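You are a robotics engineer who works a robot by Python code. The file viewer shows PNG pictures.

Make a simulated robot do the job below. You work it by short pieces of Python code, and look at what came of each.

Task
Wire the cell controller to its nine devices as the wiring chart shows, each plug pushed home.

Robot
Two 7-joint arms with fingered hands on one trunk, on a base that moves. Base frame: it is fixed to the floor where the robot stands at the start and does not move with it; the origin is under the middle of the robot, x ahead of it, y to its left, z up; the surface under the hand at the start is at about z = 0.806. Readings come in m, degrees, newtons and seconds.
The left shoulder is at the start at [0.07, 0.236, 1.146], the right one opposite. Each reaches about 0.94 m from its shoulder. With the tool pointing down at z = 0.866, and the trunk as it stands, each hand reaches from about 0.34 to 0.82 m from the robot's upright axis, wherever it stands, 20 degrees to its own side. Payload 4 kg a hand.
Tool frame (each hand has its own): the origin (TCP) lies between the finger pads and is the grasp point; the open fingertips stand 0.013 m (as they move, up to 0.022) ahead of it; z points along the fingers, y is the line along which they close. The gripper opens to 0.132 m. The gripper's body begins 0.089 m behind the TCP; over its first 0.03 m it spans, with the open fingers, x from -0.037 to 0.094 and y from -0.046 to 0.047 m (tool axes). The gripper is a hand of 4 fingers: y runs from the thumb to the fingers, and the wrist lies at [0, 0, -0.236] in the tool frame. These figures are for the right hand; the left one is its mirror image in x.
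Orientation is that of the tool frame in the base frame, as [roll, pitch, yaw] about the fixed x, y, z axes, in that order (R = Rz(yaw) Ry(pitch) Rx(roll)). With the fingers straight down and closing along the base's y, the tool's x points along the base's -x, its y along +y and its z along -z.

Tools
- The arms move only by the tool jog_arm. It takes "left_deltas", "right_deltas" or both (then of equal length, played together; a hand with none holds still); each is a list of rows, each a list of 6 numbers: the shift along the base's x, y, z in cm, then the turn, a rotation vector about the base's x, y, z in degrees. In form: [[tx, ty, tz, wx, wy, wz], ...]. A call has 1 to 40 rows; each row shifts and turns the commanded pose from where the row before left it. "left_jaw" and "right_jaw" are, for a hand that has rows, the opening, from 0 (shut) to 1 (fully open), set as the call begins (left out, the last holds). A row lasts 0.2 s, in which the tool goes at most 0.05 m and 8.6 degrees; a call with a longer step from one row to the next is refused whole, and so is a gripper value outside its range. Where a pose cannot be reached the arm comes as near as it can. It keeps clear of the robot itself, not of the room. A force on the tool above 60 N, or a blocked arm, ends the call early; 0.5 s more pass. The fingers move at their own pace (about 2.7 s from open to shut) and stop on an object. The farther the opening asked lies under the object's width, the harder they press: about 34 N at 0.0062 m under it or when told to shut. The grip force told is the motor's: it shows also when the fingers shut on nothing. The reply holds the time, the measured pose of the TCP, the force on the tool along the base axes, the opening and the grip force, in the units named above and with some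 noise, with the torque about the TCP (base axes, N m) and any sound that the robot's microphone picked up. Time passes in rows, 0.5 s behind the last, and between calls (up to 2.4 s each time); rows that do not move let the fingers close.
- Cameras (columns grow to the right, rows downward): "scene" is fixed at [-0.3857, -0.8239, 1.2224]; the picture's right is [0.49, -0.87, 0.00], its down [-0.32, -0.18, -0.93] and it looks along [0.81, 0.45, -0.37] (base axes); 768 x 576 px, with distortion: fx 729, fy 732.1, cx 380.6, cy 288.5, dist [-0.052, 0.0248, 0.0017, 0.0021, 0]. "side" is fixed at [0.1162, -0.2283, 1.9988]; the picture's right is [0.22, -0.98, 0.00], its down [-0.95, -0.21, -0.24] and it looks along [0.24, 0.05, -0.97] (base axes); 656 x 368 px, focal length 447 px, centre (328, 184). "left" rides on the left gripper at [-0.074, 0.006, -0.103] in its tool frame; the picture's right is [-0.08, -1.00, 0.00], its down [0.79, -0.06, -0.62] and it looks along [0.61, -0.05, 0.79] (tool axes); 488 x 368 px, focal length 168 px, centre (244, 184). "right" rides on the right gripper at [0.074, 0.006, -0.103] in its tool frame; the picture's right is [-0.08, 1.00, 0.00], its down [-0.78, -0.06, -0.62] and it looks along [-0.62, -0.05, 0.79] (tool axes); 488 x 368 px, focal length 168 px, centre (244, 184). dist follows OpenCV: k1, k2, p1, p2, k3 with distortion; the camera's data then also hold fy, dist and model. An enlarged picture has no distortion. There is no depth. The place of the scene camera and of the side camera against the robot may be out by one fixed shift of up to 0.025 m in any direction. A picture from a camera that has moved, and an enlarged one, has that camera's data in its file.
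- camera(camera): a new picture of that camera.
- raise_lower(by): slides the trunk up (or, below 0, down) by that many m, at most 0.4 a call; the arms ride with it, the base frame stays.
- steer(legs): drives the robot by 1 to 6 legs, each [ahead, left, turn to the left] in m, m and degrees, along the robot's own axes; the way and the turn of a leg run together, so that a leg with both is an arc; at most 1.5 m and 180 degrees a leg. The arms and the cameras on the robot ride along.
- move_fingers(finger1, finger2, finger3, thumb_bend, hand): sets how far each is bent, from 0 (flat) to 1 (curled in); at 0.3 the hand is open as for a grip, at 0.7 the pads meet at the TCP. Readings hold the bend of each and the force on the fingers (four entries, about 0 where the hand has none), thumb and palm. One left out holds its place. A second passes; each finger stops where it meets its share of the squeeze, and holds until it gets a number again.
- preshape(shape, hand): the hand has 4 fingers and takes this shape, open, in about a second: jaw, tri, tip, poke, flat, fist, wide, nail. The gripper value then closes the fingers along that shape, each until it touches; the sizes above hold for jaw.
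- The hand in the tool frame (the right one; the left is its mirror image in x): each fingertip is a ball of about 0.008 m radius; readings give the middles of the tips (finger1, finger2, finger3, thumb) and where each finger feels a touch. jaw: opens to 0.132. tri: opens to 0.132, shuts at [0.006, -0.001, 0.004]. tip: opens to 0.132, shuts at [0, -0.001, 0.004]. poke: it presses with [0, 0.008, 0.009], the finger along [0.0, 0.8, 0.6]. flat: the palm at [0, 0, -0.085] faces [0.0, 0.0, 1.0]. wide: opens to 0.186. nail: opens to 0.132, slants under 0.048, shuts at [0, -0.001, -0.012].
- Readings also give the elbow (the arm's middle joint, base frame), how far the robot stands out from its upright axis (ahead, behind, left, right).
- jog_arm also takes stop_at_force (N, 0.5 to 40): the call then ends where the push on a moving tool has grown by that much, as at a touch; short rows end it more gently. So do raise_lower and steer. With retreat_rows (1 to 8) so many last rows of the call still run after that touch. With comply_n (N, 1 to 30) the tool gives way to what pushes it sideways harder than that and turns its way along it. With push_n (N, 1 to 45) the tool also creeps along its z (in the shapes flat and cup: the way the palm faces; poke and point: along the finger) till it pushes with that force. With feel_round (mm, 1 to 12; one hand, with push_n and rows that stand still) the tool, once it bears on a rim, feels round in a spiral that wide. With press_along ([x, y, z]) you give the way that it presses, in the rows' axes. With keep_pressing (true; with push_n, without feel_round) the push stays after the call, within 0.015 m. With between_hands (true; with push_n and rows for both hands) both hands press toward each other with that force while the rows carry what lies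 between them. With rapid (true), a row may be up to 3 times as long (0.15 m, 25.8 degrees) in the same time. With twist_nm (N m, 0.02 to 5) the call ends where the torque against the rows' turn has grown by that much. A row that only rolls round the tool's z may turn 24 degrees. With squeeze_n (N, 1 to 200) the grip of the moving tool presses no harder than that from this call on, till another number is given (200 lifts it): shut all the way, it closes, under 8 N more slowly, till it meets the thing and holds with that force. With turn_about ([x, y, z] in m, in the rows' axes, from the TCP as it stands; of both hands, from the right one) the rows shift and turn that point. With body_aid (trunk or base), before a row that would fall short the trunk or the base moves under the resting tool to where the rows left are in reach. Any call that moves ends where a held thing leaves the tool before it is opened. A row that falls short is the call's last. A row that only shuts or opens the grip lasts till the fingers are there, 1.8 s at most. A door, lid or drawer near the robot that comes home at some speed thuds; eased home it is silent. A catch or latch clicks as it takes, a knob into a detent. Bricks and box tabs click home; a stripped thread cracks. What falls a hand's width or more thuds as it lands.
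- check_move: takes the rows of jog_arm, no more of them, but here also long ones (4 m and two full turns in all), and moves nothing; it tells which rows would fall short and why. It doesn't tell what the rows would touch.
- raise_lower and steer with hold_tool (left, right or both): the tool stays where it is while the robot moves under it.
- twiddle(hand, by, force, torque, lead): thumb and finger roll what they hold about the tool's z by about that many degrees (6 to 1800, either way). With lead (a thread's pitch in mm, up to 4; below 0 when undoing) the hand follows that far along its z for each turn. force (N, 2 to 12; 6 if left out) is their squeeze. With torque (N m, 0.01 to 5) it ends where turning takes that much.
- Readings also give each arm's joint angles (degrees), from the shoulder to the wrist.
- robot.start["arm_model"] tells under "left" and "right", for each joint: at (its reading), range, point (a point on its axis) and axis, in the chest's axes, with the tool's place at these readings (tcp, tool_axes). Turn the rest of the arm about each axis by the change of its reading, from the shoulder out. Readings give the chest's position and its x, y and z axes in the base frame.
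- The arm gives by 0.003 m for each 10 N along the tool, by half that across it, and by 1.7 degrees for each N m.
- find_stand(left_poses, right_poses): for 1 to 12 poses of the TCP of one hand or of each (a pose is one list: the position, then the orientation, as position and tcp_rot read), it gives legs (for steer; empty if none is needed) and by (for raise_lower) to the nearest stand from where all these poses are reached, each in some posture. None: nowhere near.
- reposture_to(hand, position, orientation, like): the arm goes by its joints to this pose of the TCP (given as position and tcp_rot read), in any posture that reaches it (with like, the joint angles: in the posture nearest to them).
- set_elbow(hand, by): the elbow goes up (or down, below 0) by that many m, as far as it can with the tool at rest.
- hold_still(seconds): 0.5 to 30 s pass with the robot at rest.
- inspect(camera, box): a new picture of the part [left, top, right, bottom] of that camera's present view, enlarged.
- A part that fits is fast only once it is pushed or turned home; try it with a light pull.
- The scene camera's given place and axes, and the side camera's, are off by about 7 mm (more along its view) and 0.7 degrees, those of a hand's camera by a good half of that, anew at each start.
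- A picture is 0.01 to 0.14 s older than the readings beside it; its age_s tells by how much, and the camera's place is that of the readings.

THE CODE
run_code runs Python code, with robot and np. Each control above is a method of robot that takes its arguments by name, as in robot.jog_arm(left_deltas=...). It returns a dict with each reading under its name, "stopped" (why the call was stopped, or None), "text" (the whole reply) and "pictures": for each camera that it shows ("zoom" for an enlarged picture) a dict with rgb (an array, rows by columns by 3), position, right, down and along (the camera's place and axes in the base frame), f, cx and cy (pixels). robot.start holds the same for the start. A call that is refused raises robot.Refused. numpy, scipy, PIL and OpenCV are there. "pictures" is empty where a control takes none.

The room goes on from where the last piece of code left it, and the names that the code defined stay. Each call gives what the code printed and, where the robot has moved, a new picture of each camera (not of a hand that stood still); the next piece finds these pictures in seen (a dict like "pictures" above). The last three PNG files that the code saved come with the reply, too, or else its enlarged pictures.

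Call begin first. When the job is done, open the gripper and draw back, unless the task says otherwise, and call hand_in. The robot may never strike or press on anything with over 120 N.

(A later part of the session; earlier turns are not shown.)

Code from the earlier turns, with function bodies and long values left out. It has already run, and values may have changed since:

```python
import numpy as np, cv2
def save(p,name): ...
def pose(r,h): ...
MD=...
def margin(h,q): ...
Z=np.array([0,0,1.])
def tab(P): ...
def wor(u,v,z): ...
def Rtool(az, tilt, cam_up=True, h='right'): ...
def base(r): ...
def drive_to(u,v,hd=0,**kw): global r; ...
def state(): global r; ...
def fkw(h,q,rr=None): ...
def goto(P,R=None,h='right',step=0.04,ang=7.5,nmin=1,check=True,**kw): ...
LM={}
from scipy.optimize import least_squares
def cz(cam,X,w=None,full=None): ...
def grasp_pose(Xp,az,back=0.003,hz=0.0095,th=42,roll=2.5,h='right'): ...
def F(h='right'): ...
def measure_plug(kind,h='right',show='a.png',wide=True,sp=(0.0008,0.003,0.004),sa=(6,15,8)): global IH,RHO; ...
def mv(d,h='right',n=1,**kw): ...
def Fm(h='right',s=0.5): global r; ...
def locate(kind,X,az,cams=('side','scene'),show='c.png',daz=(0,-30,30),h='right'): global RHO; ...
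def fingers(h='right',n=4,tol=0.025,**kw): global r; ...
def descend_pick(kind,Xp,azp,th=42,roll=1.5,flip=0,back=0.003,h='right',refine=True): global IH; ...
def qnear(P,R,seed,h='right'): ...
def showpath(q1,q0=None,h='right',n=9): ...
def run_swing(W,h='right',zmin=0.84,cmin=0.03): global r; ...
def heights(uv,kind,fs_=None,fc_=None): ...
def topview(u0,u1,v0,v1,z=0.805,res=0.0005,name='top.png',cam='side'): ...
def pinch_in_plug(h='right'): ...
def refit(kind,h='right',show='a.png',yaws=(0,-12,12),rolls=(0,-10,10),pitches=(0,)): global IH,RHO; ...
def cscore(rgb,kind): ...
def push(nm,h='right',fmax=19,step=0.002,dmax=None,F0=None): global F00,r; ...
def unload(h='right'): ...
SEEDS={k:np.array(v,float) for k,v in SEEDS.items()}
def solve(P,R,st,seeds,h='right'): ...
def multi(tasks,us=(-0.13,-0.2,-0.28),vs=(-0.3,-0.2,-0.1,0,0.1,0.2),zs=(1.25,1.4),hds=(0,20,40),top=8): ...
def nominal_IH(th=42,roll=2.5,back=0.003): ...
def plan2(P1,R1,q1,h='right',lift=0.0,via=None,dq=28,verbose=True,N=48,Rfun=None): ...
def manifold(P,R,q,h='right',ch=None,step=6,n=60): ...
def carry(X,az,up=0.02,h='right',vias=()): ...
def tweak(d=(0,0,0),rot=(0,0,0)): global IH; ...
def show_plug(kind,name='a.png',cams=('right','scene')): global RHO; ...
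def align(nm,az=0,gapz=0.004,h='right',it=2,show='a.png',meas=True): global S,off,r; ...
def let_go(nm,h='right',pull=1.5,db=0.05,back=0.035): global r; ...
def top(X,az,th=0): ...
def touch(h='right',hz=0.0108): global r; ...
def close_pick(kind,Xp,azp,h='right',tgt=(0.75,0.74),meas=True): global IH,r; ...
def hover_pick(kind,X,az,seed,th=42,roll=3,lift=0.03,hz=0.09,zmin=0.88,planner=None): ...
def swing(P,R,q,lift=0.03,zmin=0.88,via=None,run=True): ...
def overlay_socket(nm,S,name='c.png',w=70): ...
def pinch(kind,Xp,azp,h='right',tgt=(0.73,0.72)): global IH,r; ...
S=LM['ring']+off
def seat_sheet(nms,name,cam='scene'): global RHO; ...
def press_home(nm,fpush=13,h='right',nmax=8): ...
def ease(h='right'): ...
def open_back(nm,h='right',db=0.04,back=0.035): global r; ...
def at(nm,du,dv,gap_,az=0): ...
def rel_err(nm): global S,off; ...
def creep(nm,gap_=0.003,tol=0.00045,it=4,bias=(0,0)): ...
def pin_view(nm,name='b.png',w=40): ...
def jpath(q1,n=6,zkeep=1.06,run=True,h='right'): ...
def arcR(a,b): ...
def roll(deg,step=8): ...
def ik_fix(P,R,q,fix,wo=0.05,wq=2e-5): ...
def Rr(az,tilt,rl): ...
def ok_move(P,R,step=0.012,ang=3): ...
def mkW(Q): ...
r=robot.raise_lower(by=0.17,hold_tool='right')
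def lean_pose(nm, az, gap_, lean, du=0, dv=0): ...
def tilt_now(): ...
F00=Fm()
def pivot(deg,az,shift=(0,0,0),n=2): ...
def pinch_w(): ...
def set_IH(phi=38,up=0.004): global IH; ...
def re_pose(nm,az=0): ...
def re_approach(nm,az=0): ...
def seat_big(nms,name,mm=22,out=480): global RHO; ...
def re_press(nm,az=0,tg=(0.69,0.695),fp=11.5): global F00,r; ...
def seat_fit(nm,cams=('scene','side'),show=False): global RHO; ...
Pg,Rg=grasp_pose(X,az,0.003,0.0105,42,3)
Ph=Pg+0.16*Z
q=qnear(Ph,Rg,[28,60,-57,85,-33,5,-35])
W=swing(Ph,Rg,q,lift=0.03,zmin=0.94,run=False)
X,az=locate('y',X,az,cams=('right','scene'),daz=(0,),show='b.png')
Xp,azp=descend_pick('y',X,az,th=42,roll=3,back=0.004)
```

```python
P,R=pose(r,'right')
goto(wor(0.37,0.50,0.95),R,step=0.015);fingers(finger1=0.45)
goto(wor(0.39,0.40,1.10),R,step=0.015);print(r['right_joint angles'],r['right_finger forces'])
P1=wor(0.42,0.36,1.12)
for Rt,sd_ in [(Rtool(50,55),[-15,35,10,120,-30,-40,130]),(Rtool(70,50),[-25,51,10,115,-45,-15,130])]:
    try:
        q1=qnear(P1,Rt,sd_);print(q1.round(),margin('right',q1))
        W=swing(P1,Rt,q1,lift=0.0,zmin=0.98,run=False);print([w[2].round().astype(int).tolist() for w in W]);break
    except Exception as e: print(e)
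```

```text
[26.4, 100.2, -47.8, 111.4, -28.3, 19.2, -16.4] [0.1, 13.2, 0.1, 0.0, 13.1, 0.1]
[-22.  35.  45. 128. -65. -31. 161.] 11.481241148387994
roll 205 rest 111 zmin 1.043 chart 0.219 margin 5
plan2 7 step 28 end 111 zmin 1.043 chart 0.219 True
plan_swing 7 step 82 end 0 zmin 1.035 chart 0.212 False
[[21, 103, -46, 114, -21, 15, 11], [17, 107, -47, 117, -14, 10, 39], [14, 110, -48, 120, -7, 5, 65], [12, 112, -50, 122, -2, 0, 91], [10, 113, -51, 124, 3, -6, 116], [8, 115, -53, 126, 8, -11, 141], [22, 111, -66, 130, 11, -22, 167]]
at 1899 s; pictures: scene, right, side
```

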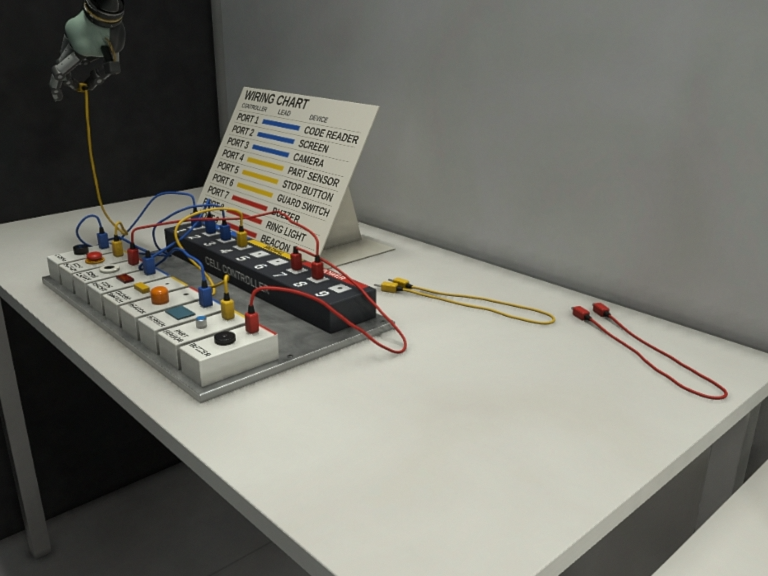

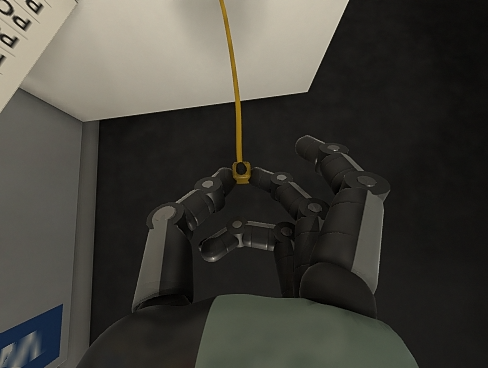

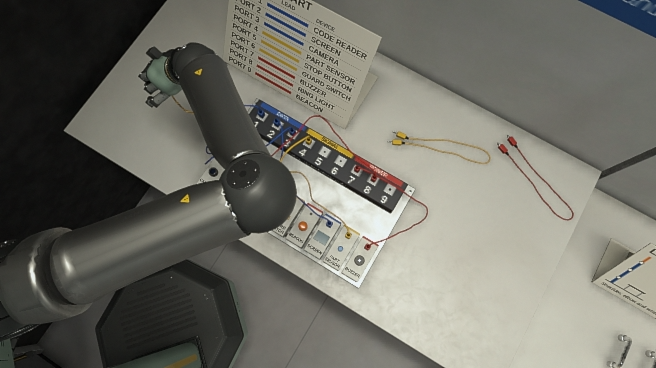

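```python
def lin_swing(P1,q1,n=7,lift=0.0,verbose=True):
    q0=np.array(r['right_joint angles']);P0=fkw('right',q0)[0];rg=MD['right']['rg'];Q=[]
    for s in np.linspace(0,1,n+1)[1:]:
        ql=q0+(np.array(q1,float)-q0)*s;P=P0+(P1-P0)*s+lift*np.sin(np.pi*s)*Z
        if s<1:
            f=lambda x:np.r_[(fkw('right',x)[0]-P)*1000,(x-ql)*0.15]
            ql=least_squares(f,np.clip(ql,rg[:,0]+9,rg[:,1]-9),bounds=(rg[:,0]+8,rg[:,1]-8)).x
        Q.append(ql)
    W=[];qp=q0
    for q in Q:
        z_,c_,d_=jpath('right',q,qp,n=7);qp=q;P,R,_=fkw('right',q);W.append((P,R,q,z_,c_))
        if verbose: print(q.round().astype(int),tab(P).round(3),'z',tab(R[:,2]).round(2),'x',tab(R[:,0]).round(2),'zmin %.3f chart %.3f dev %.3f'%(z_,c_,d_))
    return W
P1=wor(0.46,0.32,1.17);Rt=Rr(45,70,-15)
q1=qnear(P1,Rt,[0,20,20,120,-20,-50,120]);print(q1.round())
W=lin_swing(P1,q1,n=7)
```

```text
[-21.  24.  56. 126. -57. -23. 131.]
[ 19 101 -35 113 -38  14   5] [0.398 0.387 1.114] z [ 0.02  0.57 -0.82] x [-0.35 -0.77 -0.54] zmin 1.090 chart 0.237 dev 0.001
[ 13 100 -22 114 -50   8  26] [0.409 0.376 1.123] z [ 0.09  0.46 -0.88] x [-0.63 -0.66 -0.41] zmin 1.090 chart 0.237 dev 0.001
[  6  96  -8 114 -63   1  47] [0.419 0.365 1.133] z [ 0.17  0.36 -0.92] x [-0.85 -0.42 -0.32] zmin 1.094 chart 0.240 dev 0.002
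[ -3  88  10 114 -76  -7  68] [0.429 0.354 1.142] z [ 0.24  0.31 -0.92] x [-0.96 -0.05 -0.26] zmin 1.103 chart 0.252 dev 0.004
[-28  37  52 123 -58 -15  89] [0.44  0.343 1.151] z [ 0.5   0.74 -0.45] x [-0.63  0.67  0.4 ] zmin 1.076 chart 0.259 dev 0.084
[-25  30  53 125 -57 -20 110] [0.45  0.331 1.161] z [ 0.59  0.7  -0.39] x [-0.29  0.64  0.71] zmin 1.056 chart 0.234 dev 0.001
[-21  24  56 126 -57 -23 131] [0.46 0.32 1.17] z [ 0.66  0.66 -0.34] x [0.05 0.42 0.91] zmin 1.031 chart 0.214 dev 0.001
at 1899 s; pictures: none, as the robot has not moved
```

```python
run_swing(W,zmin=1.0);print(tab(r['right_position']))
T=[(*at('p5',0,0,0.09,0),[SEEDS['ins0d']]),(*at('p5',0,0,-0.014,0),[SEEDS['ins0d']])]
o=multi(T,us=(-0.2,-0.25),vs=(0.1,0.15,0.22),zs=(1.40,),hds=(14,22,30),top=6)
```

```text
swung [-37.6, 34.7, 51.1, 128.0, -38.3, -19.4, 136.9] [0.0, 12.8, 0.1, 0.0, 12.8, 0.0]
[0.4598 0.3204 1.1696]
35 (-0.2, 0.15, 1.4, 22) [-2, 12, -2, 109, 20, -63, 96] [-3, 12, -5, 95, 15, -48, 104]
35 (-0.25, 0.1, 1.4, 30) [2, 13, 1, 104, 23, -63, 96] [1, 12, 0, 89, 18, -48, 104]
35 (-0.25, 0.15, 1.4, 30) [-1, 12, 12, 106, 9, -62, 100] [-3, 13, 8, 91, 9, -47, 106]
34 (-0.2, 0.1, 1.4, 22) [3, 13, -14, 106, 34, -64, 91] [1, 11, -13, 92, 24, -49, 102]
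34 (-0.25, 0.15, 1.4, 22) [6, 11, 1, 101, 14, -62, 97] [4, 11, -2, 86, 11, -46, 104]
33 (-0.2, 0.15, 1.4, 14) [5, 10, -12, 104, 21, -63, 94] [4, 10, -13, 89, 16, -47, 103]
at 1911 s; pictures: scene, right, side
```

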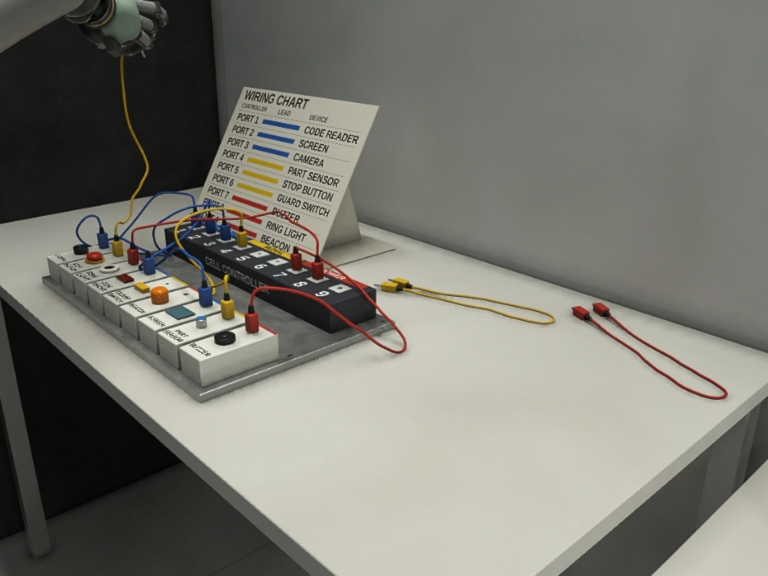

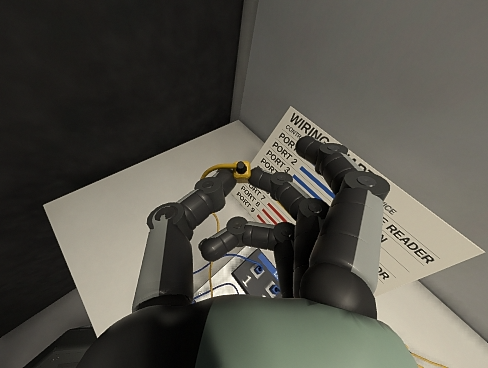

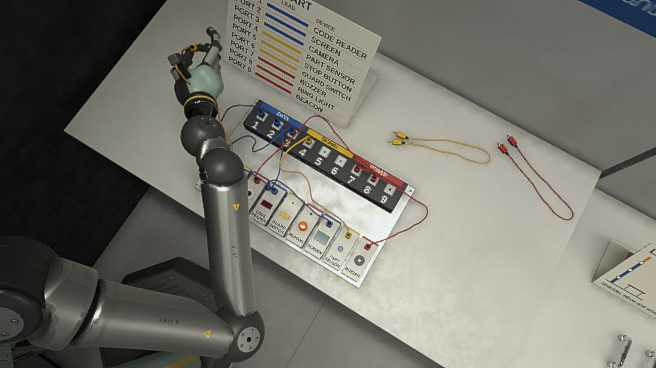

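```python
p,h_=base(r);p=tab(p)
drive_to(p[0],p[1],29,stop_at_force=8);print(tab(r['right_position']),F(),r['right_finger forces'])
drive_to(-0.24,0.15,29,hold_tool='right');print(tab(r['right_position']),r['right_joint angles'])
measure_plug('y',wide=True)
P,R=at('p5',-0.02,0.0,0.12,0);q=qnear(P,R,[-1,12,12,106,9,-62,100]);print(q.round())
W=swing(P,R,q,lift=0,zmin=0.95,run=False);print([w[2].round().astype(int).tolist() for w in W])
```

```text
base [-0.2521  0.2935  0.    ] 28.799999999999997 None
[0.4207 0.0579 1.1708] [-0.1  0.5  0. ] [0.0, 12.8, 0.0, 0.0, 12.9, 0.0]
base [-0.2384  0.1467  0.    ] 29.099999999999998 None
[0.4227 0.0536 1.1716] [-22.7, 32.4, 25.0, 136.5, -27.2, -43.9, 128.7]
fit 1 d [-0.7  0.1 -0.3] rot [ 0.1 -0.3  0.4] off [] rms 0.144
in hand [1.8 1.5 9.1] phi 47.6 axis [ 0.428 -0.011 -0.904]
[ -3.   9.   9. 114.  18. -66.  92.]
roll 26 rest 0 zmin 0.982 chart 0.200 margin 25
plan2 2 step 26 end 0 zmin 0.982 chart 0.200 True
plan_swing 2 step 43 end 0 zmin 0.982 chart 0.200 True
[[-7, 13, 13, 119, -1, -65, 106], [-3, 9, 9, 114, 18, -66, 92]]
at 1920 s; pictures: scene, right, left, side, a.png
```

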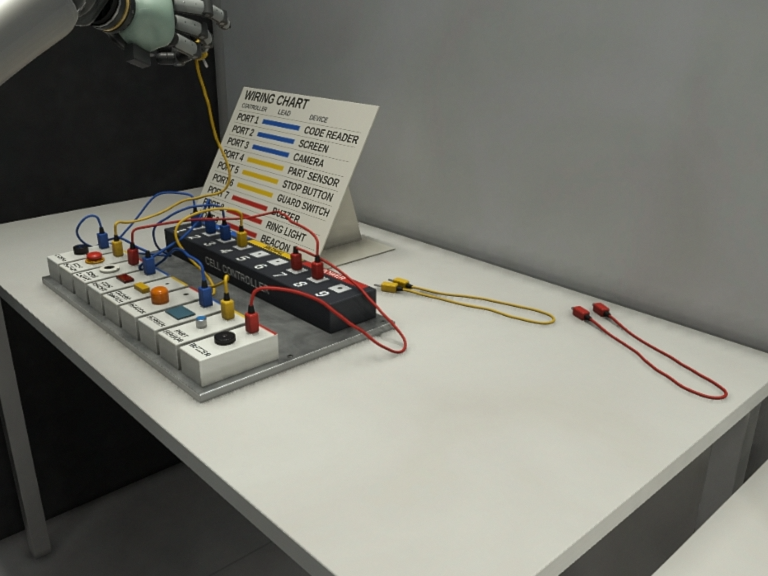

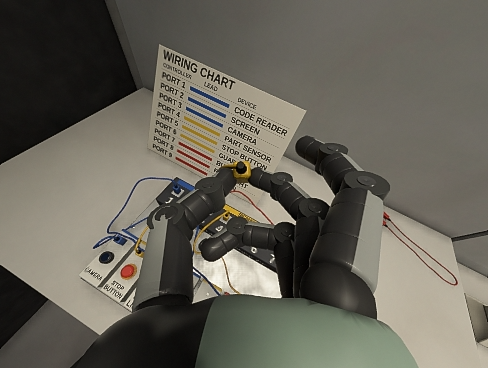

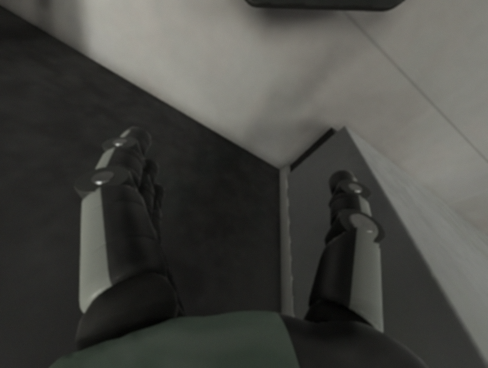

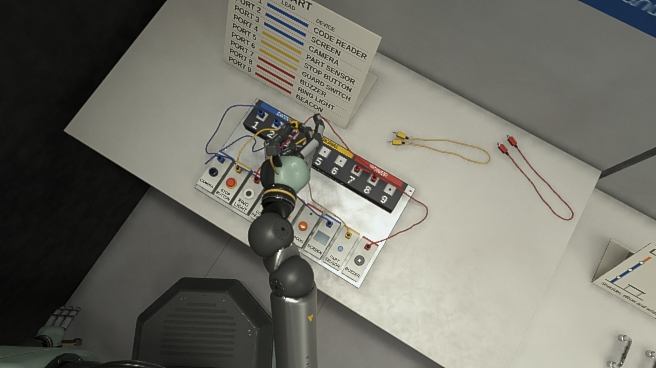

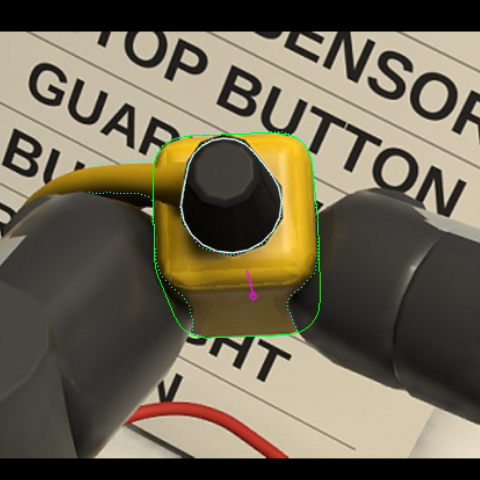

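```python
goto(wor(0.46,0.05,1.09),Rr(10,57,-5),step=0.01,ang=3);print(r['right_joint angles'])
W=swing(P,R,q,lift=0,zmin=0.95)
goto(*at('p5',-0.01,-0.005,0.06,0),step=0.008,stop_at_force=3);print(r['stopped'],r['right_joint angles'])
save(cz('scene',LM['p5']+0.04*Z,200),'b.png')
```

```text
[-10.9, 27.0, 11.7, 125.7, -14.1, -63.0, 127.0]
roll 10 rest 0 zmin 0.982 chart 0.199 margin 28
plan2 2 step 27 end 0 zmin 0.982 chart 0.199 True
plan_swing 2 step 22 end 0 zmin 0.982 chart 0.199 True
swung [-3.9, 8.8, 9.7, 114.7, 17.4, -66.3, 92.3] [0.1, 12.8, 0.0, 0.0, 12.7, 0.1]
None [-3.9, 5.7, 12.4, 105.6, 13.5, -56.6, 93.2]
at 1928 s; pictures: scene, right, side, b.png
```

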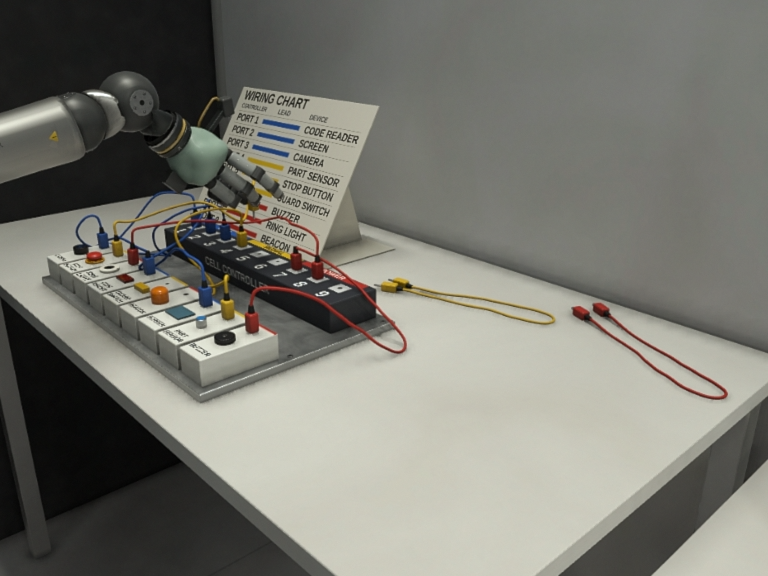

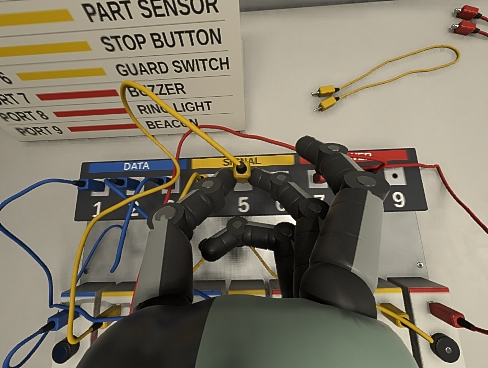

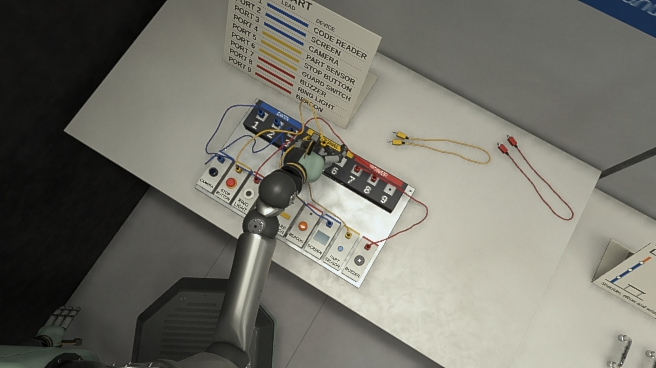

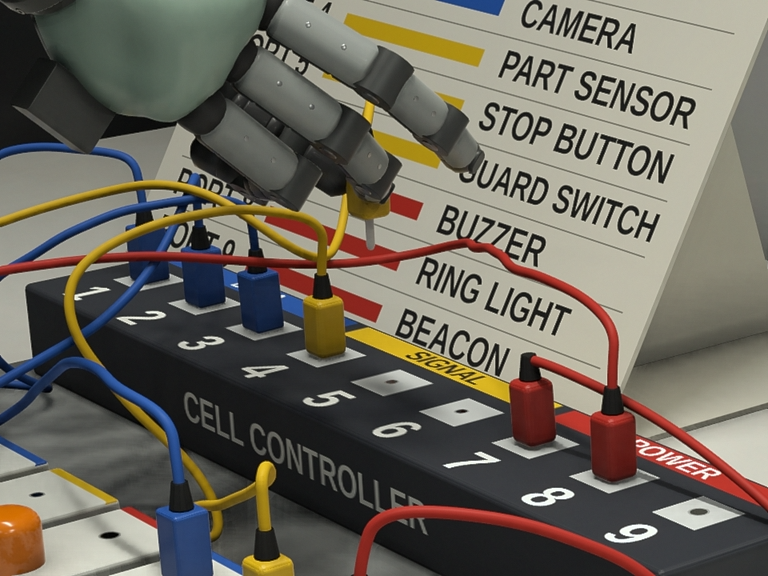

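```python
measure_plug('y',wide=False,sp=(0.0003,0.003,0.004),show=None)
goto(*at('p5',0,0,0.022,0),step=0.008,ang=4,stop_at_force=3);print(r['stopped'],F(),r['right_finger forces'])
e=rel_err('p5');overlay_socket('p5',S,'a.png')
creep('p5',0.003);overlay_socket('p5',S);pin_view('p5')
```

```text
fit 1 d [-0.   0.  -0.1] rot [-0.1  0.2 -0.1] off [] rms 0.18
in hand [1.9 1.5 9.2] phi 47.4 axis [ 0.002  0.001 -1.   ]
None [0.3 0.9 1.4] [0.1, 12.8, 0.0, 0.0, 12.8, 0.0]
offset [-0.9  0.  -0.2] ['p9'] rms 0.00
  err [ 0.5 -2.2 21.3]
offset [-0.6  0.  -0.1] ['p9'] rms 0.00
  err [ 0.2 -2.2 21.3]
offset [-1.1 -1.6  1.8] ['p9'] rms 0.01
  err [-0.5 -0.   3.3]
offset [-1.1 -1.6  1.8] ['p9'] rms 0.01
  err [-0.5 -0.   3.3]
offset [ 0.6  0.2 -0.2] ['p9'] rms 0.00
  err [-0.1 -1.2  2. ]
at 1936 s; pictures: scene, right, side, a.png, c.png, b.png
```

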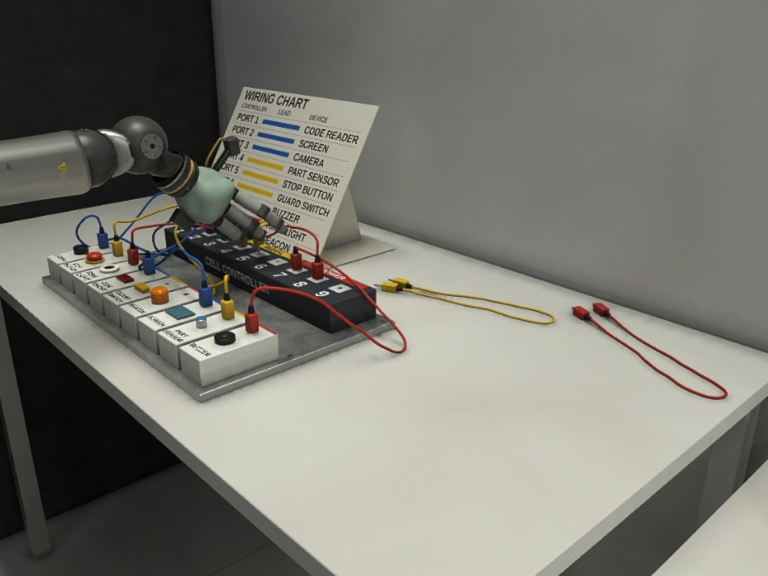

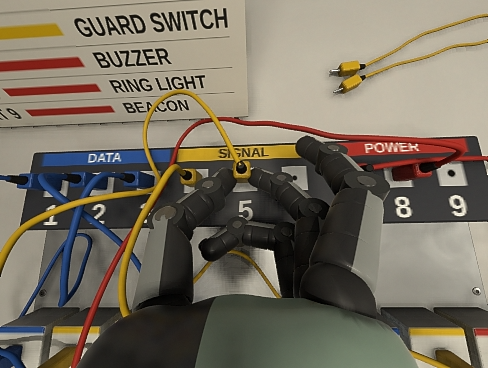

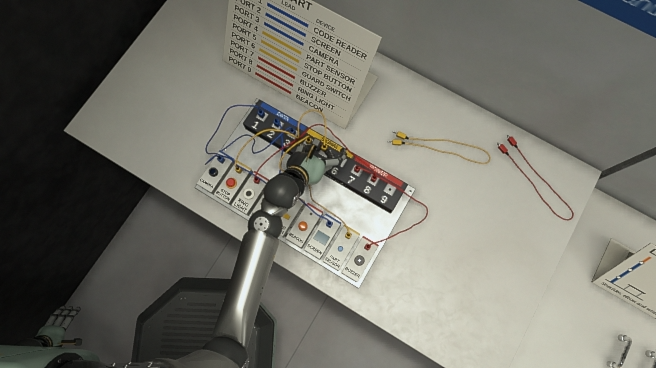

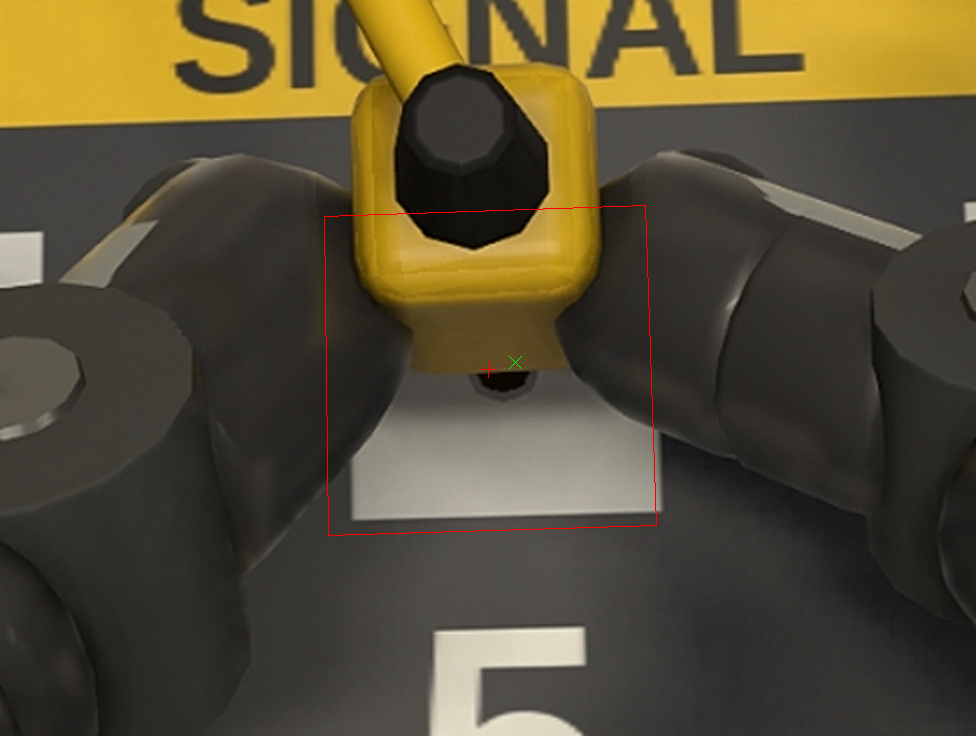

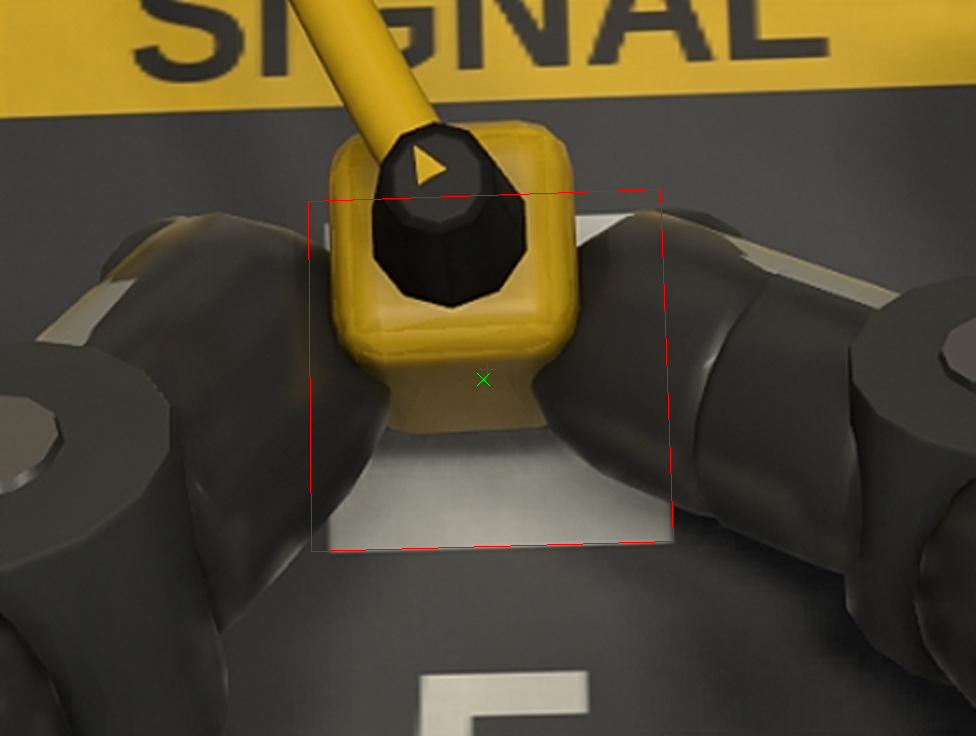

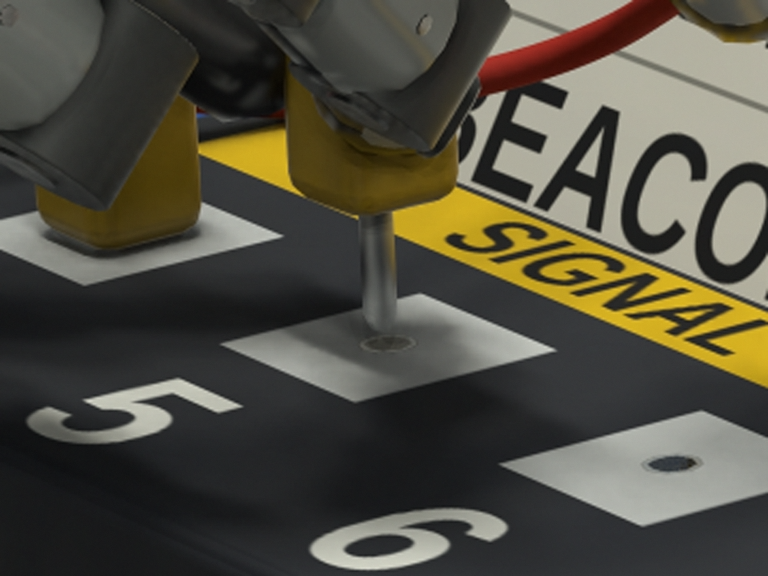

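```python
mv(wor(0,-0.0011,0)-wor(0,0,0));state();pin_view('p5');overlay_socket('p5',S,'a.png')
ok=push('p5',fmax=17)
if ok: press_home('p5',12.5);mv(0.003*Z);print((Fm()-F00).round(1))
pin_view('p5','c.png')
```

```text
d -1.5 [0.2 0.1 0.2] [0.0, 12.9, 0.1, 0.0, 12.9, 0.0] gap 9.8
  d 1.2 [-0.2  0.3  0.7] [0.1, 12.8, 0.0, 0.0, 12.9, 0.0] gap 9.8
  d 2.3 [-0.3 -0.3  2.8] [0.0, 13.9, 0.0, 0.1, 13.0, 0.1] gap 9.8
  d 3.1 [0.3 0.  3.9] [0.0, 13.9, 0.0, 0.1, 13.4, 0.0] gap 9.8
  d 5.9 [-0.   0.1  2.9] [0.1, 13.4, 0.0, 0.0, 13.7, 0.0] gap 9.2
  d 6.3 [0.6 0.3 4.1] [0.0, 13.6, 0.0, 0.0, 13.9, 0.0] gap 9.2
  d 7.8 [0.3 0.5 6.9] [0.1, 13.9, 0.1, 0.0, 13.9, 0.0] gap 9.2
  d 8.0 [0.1 0.7 7.5] [0.0, 14.0, 0.0, 0.0, 14.0, 0.0] gap 9.2
  d 8.5 [-0.9  1.1  9. ] [0.1, 14.0, 0.0, 0.0, 14.7, 0.0] gap 9.2
  d 8.9 [-0.8  0.2 11.2] [0.1, 14.5, 0.1, 0.0, 14.2, 0.0] gap 9.2
  d 10.3 [-0.2  0.2 13.6] [0.0, 15.0, 0.0, 0.1, 14.3, 0.1] gap 9.2
>> heard: snap
  d 13.6 [-0.1 -0.7 12.1] [0.0, 14.8, 0.0, 0.0, 14.3, 0.1] gap 9.2
SNAP
  press [ 0.2 -0.8 12.4] z 17.5 [0.0, 14.8, 0.1, 0.0, 14.3, 0.1]
  press [-0.4 -0.1 13.5] z 17.3 [0.0, 14.9, 0.0, 0.0, 14.4, 0.1]
[0.1 0.4 7.9]
at 1953 s; pictures: scene, right, side, b.png, a.png, c.png
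```

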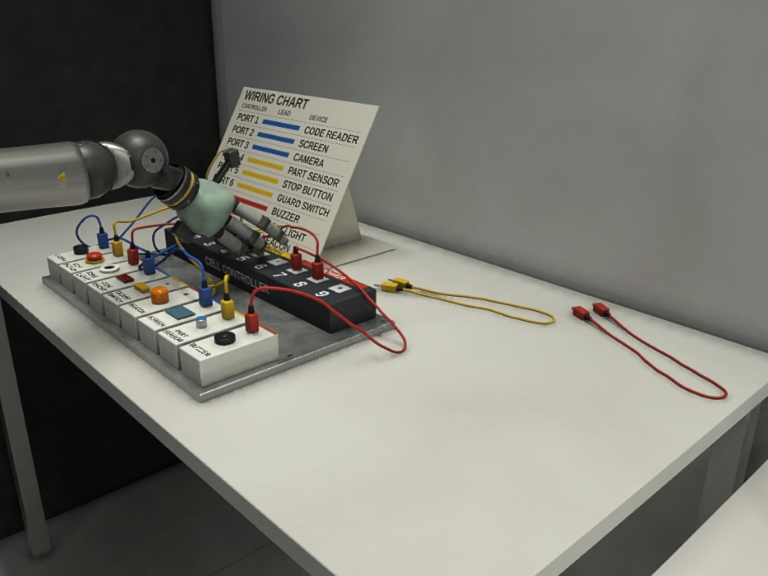

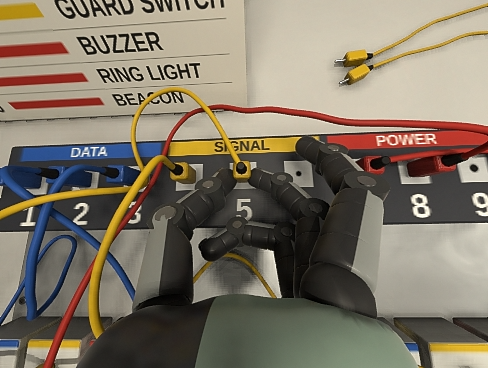

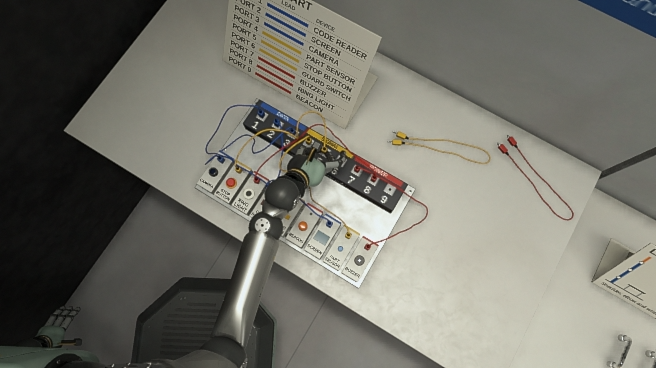

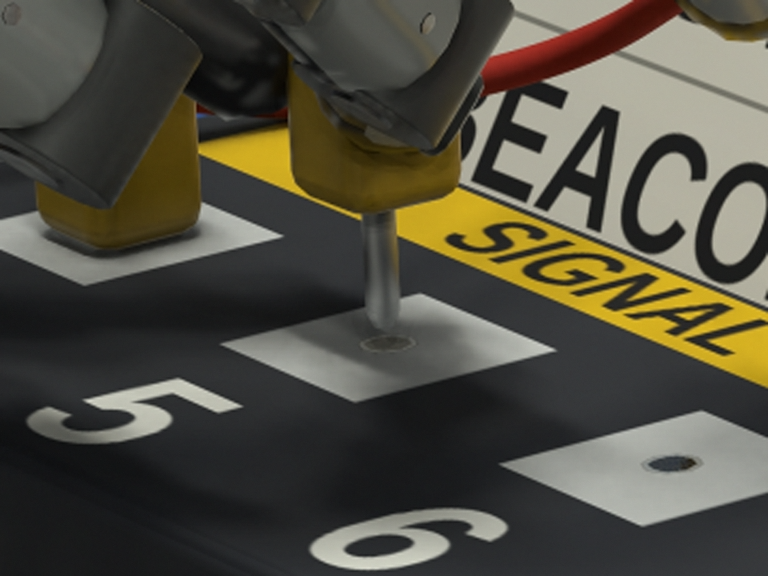

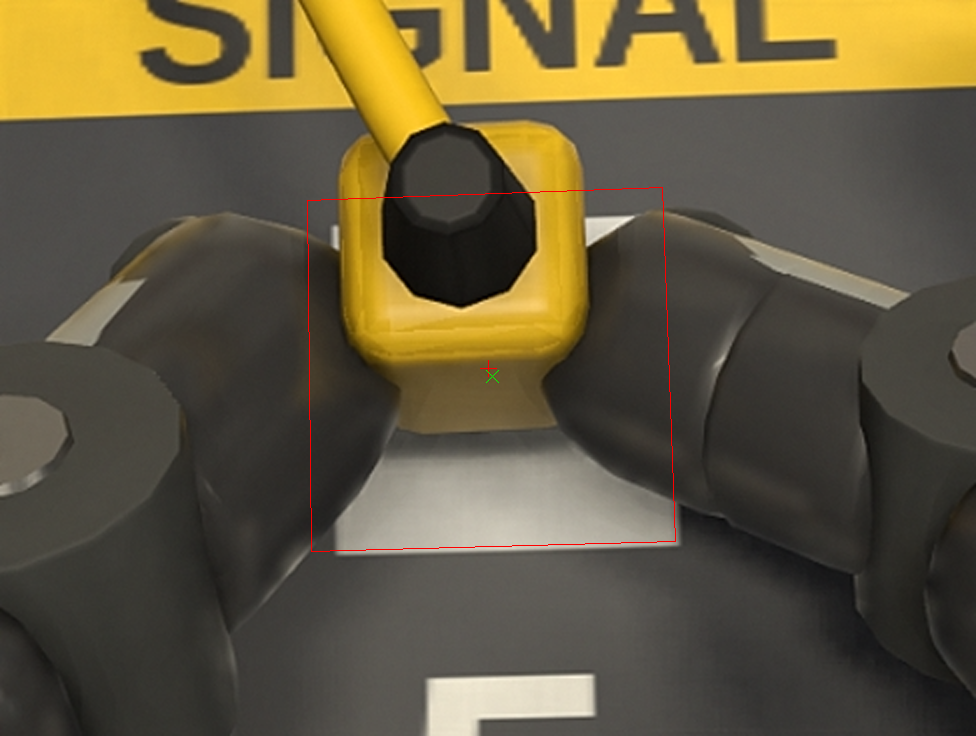

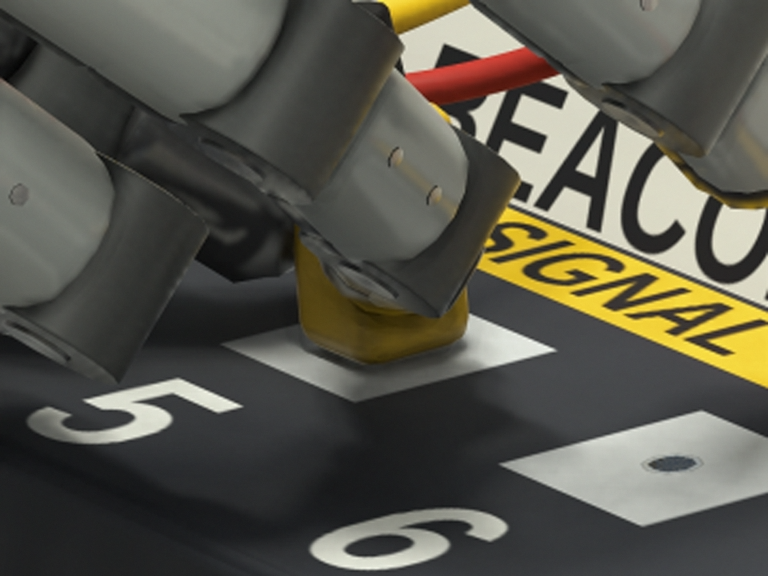

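```python
mv(0.002*Z);print((Fm()-F00).round(1))
open_back('p5')
mv(0.12*Z+wor(-0.04,0,0)-wor(0,0,0),n=6,stop_at_force=4);print(r['stopped'],F())
seat_big(['p4','p5','stop'],'a.png',out=330)
for nm in ('p4','p5','stop'): seat_fit(nm)
topview(0.2,0.87,-0.66,0.32,res=0.001,name='top.png')
A1,aA1=locate('y',wor(0.64,-0.115,0.807),115,show='b.png')
A2,aA2=locate('y',wor(0.667,-0.11,0.807),105,show=None)
```

```text
[ 1.6 -0.4  6.2]
gap 0.0202 [0.0, 0.0, 0.1, 0.0, 0.0, 0.0] [0.45, 0.64, 1.0, 0.64]
[ 0.3 -0.5  0.3] None
None [ 0.3 -0.4 -0.6]
p4      n2 dz 0.07 leanU 0.8 leanV -0.3 yaw 1 rms 0.16
p5      n2 dz 0.01 leanU -0.1 leanV 1.0 yaw 1 rms 0.15
stop    n2 dz -0.27 leanU 0.6 leanV 1.4 yaw 4 rms 0.15
plug y 2 [ 0.6402 -0.1155  0.8078] 115.7 rms 0.188
plug y 2 [ 0.6654 -0.1158  0.8078] 96.5 rms 0.213
at 1962 s; pictures: scene, right, side, a.png, top.png, b.png
```

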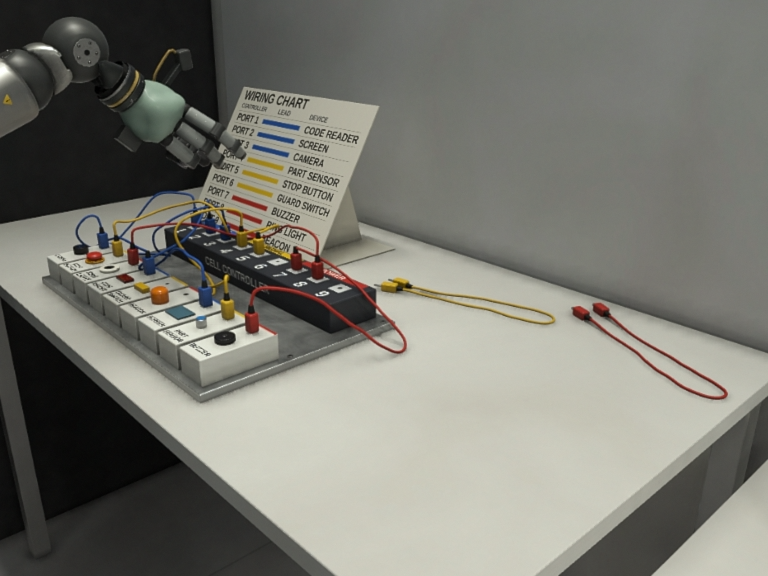

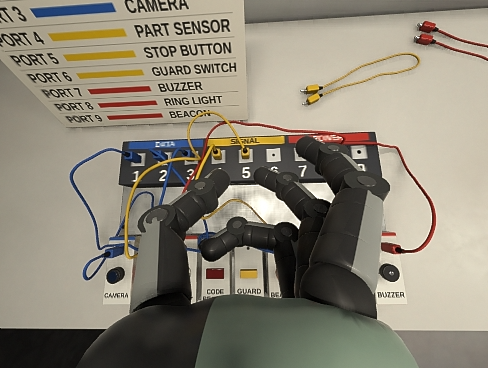

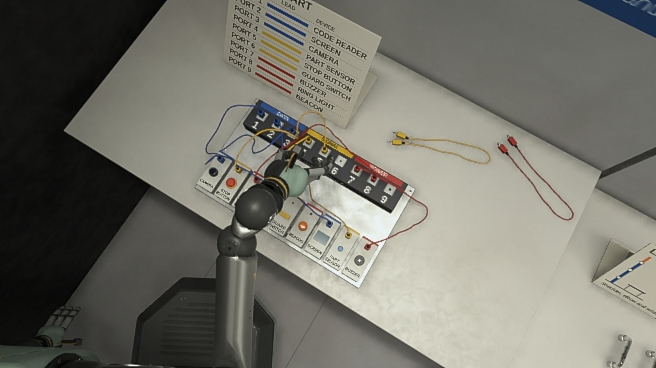

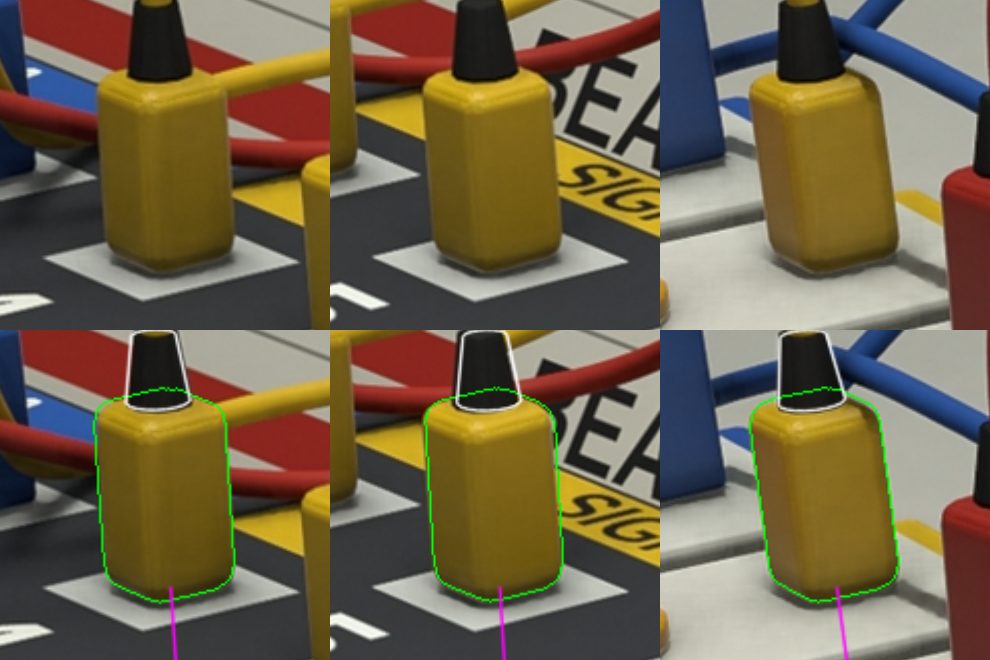

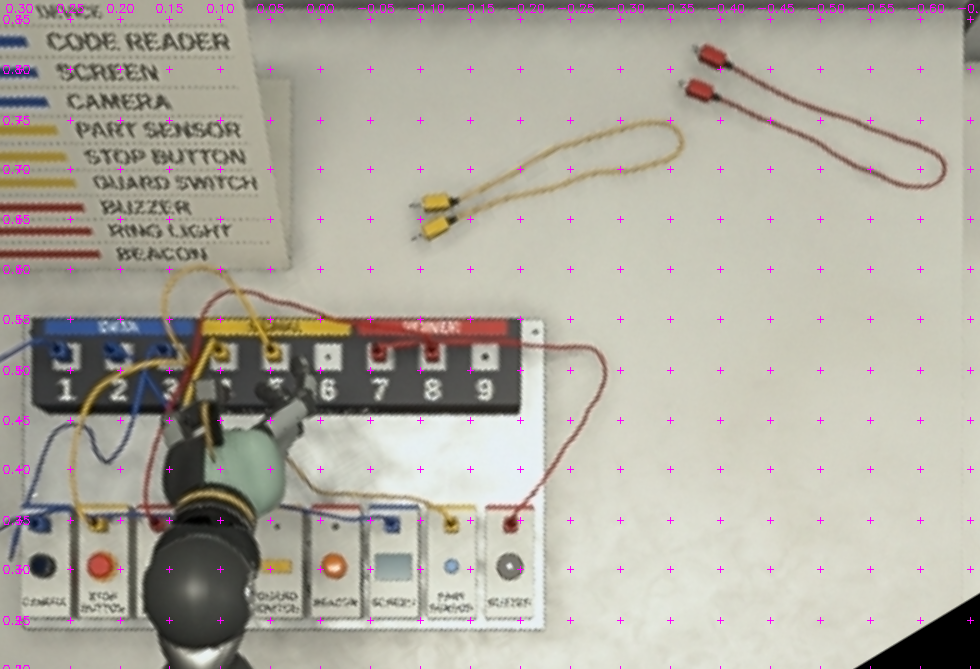

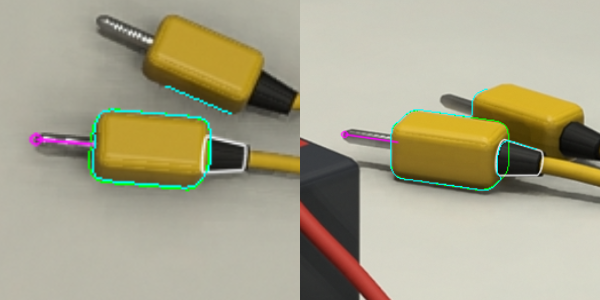

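```python
azg=aA1+7
Pg,Rg=grasp_pose(A1,azg,0.004,0.0105,42,4)
sds=[np.array([23,96,-86,44,16,82,-23.]),np.array([-4,108,-57,55,3,89,-39.]),SEEDS['p80']]
o=multi([(Pg,Rg,sds),(Pg+0.09*Z,Rg,sds)],us=(-0.137,),vs=(-0.33,-0.25,-0.15),zs=(1.15,1.25),hds=(55,70,82),top=10)
t=Pg+Rg@np.array([0.023,0.103,-0.0135]);print('finger1 tip',tab(t))
```

```text
39 (-0.137, -0.33, 1.15, 82) [23, 98, -71, 52, -26, 73, -48] [18, 107, -61, 57, -35, 76, -51]
36 (-0.137, -0.33, 1.25, 82) [14, 84, -73, 38, 2, 74, -31] [24, 96, -73, 51, -24, 73, -48]
35 (-0.137, -0.25, 1.15, 82) [44, 103, -103, 55, -2, 77, -36] [31, 112, -82, 60, -24, 80, -49]
34 (-0.137, -0.15, 1.25, 70) [36, 83, -98, 37, -6, 81, -47] [2, 98, -63, 53, -1, 79, -39]
33 (-0.137, -0.25, 1.15, 70) [-33, 101, -22, 56, -2, 74, -32] [-16, 107, -25, 56, -41, 77, -59]
32 (-0.137, -0.15, 1.15, 70) [4, 100, -64, 54, -1, 79, -39] [9, 110, -66, 60, -4, 83, -37]
27 (-0.137, -0.25, 1.25, 70) [60, 74, -111, 31, -35, 77, -65] [-39, 100, -17, 55, -2, 74, -32]
27 (-0.137, -0.15, 1.15, 82) [60, 106, -120, 48, -21, 84, -59] [42, 116, -104, 57, -3, 87, -40]
19 (-0.137, -0.33, 1.25, 70) [65, 66, -115, 28, -29, 76, -55] [88, 70, -128, 33, -57, 74, -74]
17 (-0.137, -0.33, 1.15, 70) [91, 70, -130, 34, -60, 74, -75] [-30, 110, -19, 59, -3, 74, -22]
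finger1 tip [ 0.5706 -0.1993  0.8162]
at 1962 s; pictures: none, as the robot has not moved
```

```python
mv(0.12*Z,n=4)
drive_to(-0.14,-0.22,76);print(tab(r['right_position']),r['right_joint angles'])
b=solve(Pg+0.10*Z,Rg,(-0.14,-0.22,1.2,76),[np.array([20,104,-75,57,-10,78,-42.])]);print(b)
P1=Pg+0.30*Z;q1=qnear(P1,Rg,b[1]);print(q1.round())
W=lin_swing(P1,q1,n=9)
```

```text
base [-0.147  -0.2125  0.    ] 75.69999999999999 None
[0.3821 0.1922 1.1351] [-1.9, 32.3, -4.0, 133.3, 41.5, -91.0, 92.4]
(36.42409405244814, array([ 18.6972, 105.83  , -72.8957,  58.2562, -12.792 ,  78.5759, -42.234 ]))
[ 16. 104. -71.  54. -15.  81. -45.]
[-13  43  -3 136  40 -83  77] [0.41  0.155 1.135] z [ 0.6   0.54 -0.59] x [0.01 0.74 0.68] zmin 1.030 chart 0.243 dev 0.004
[-19  52  -1 136  40 -87  62] [0.44  0.121 1.132] z [ 0.67  0.44 -0.6 ] x [-0.26  0.9   0.36] zmin 1.066 chart 0.240 dev 0.002
[  2 115 -60 136  30 -48  46] [0.469 0.087 1.129] z [ 0.54  0.67 -0.51] x [-0.7   0.03 -0.71] zmin 1.064 chart 0.206 dev 0.098
[ 11 127 -60 124   4  -3  31] [0.498 0.052 1.127] z [ 0.18  0.61 -0.77] x [-0.41 -0.66 -0.62] zmin 1.083 chart 0.157 dev 0.022
[ 11 124 -61 105  -1  30  16] [0.527 0.017 1.124] z [-0.12  0.54 -0.83] x [-0.21 -0.84 -0.51] zmin 1.098 chart 0.128 dev 0.006
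[ 10 119 -62  92  -4  48   1] [ 0.556 -0.018  1.122] z [-0.27  0.5  -0.83] x [-0.02 -0.86 -0.51] zmin 1.093 chart 0.108 dev 0.002
[ 11 114 -64  79  -7  62 -15] [ 0.585 -0.052  1.119] z [-0.36  0.49 -0.8 ] x [ 0.13 -0.82 -0.56] zmin 1.092 chart 0.095 dev 0.001
[ 13 109 -67  67 -11  72 -30] [ 0.614 -0.087  1.117] z [-0.4   0.5  -0.77] x [ 0.25 -0.74 -0.62] zmin 1.092 chart 0.092 dev 0.001
[ 16 104 -71  54 -15  81 -45] [ 0.643 -0.122  1.114] z [-0.41  0.53 -0.74] x [ 0.36 -0.65 -0.67] zmin 1.095 chart 0.081 dev 0.001
at 1968 s; pictures: scene, right, left, side
```

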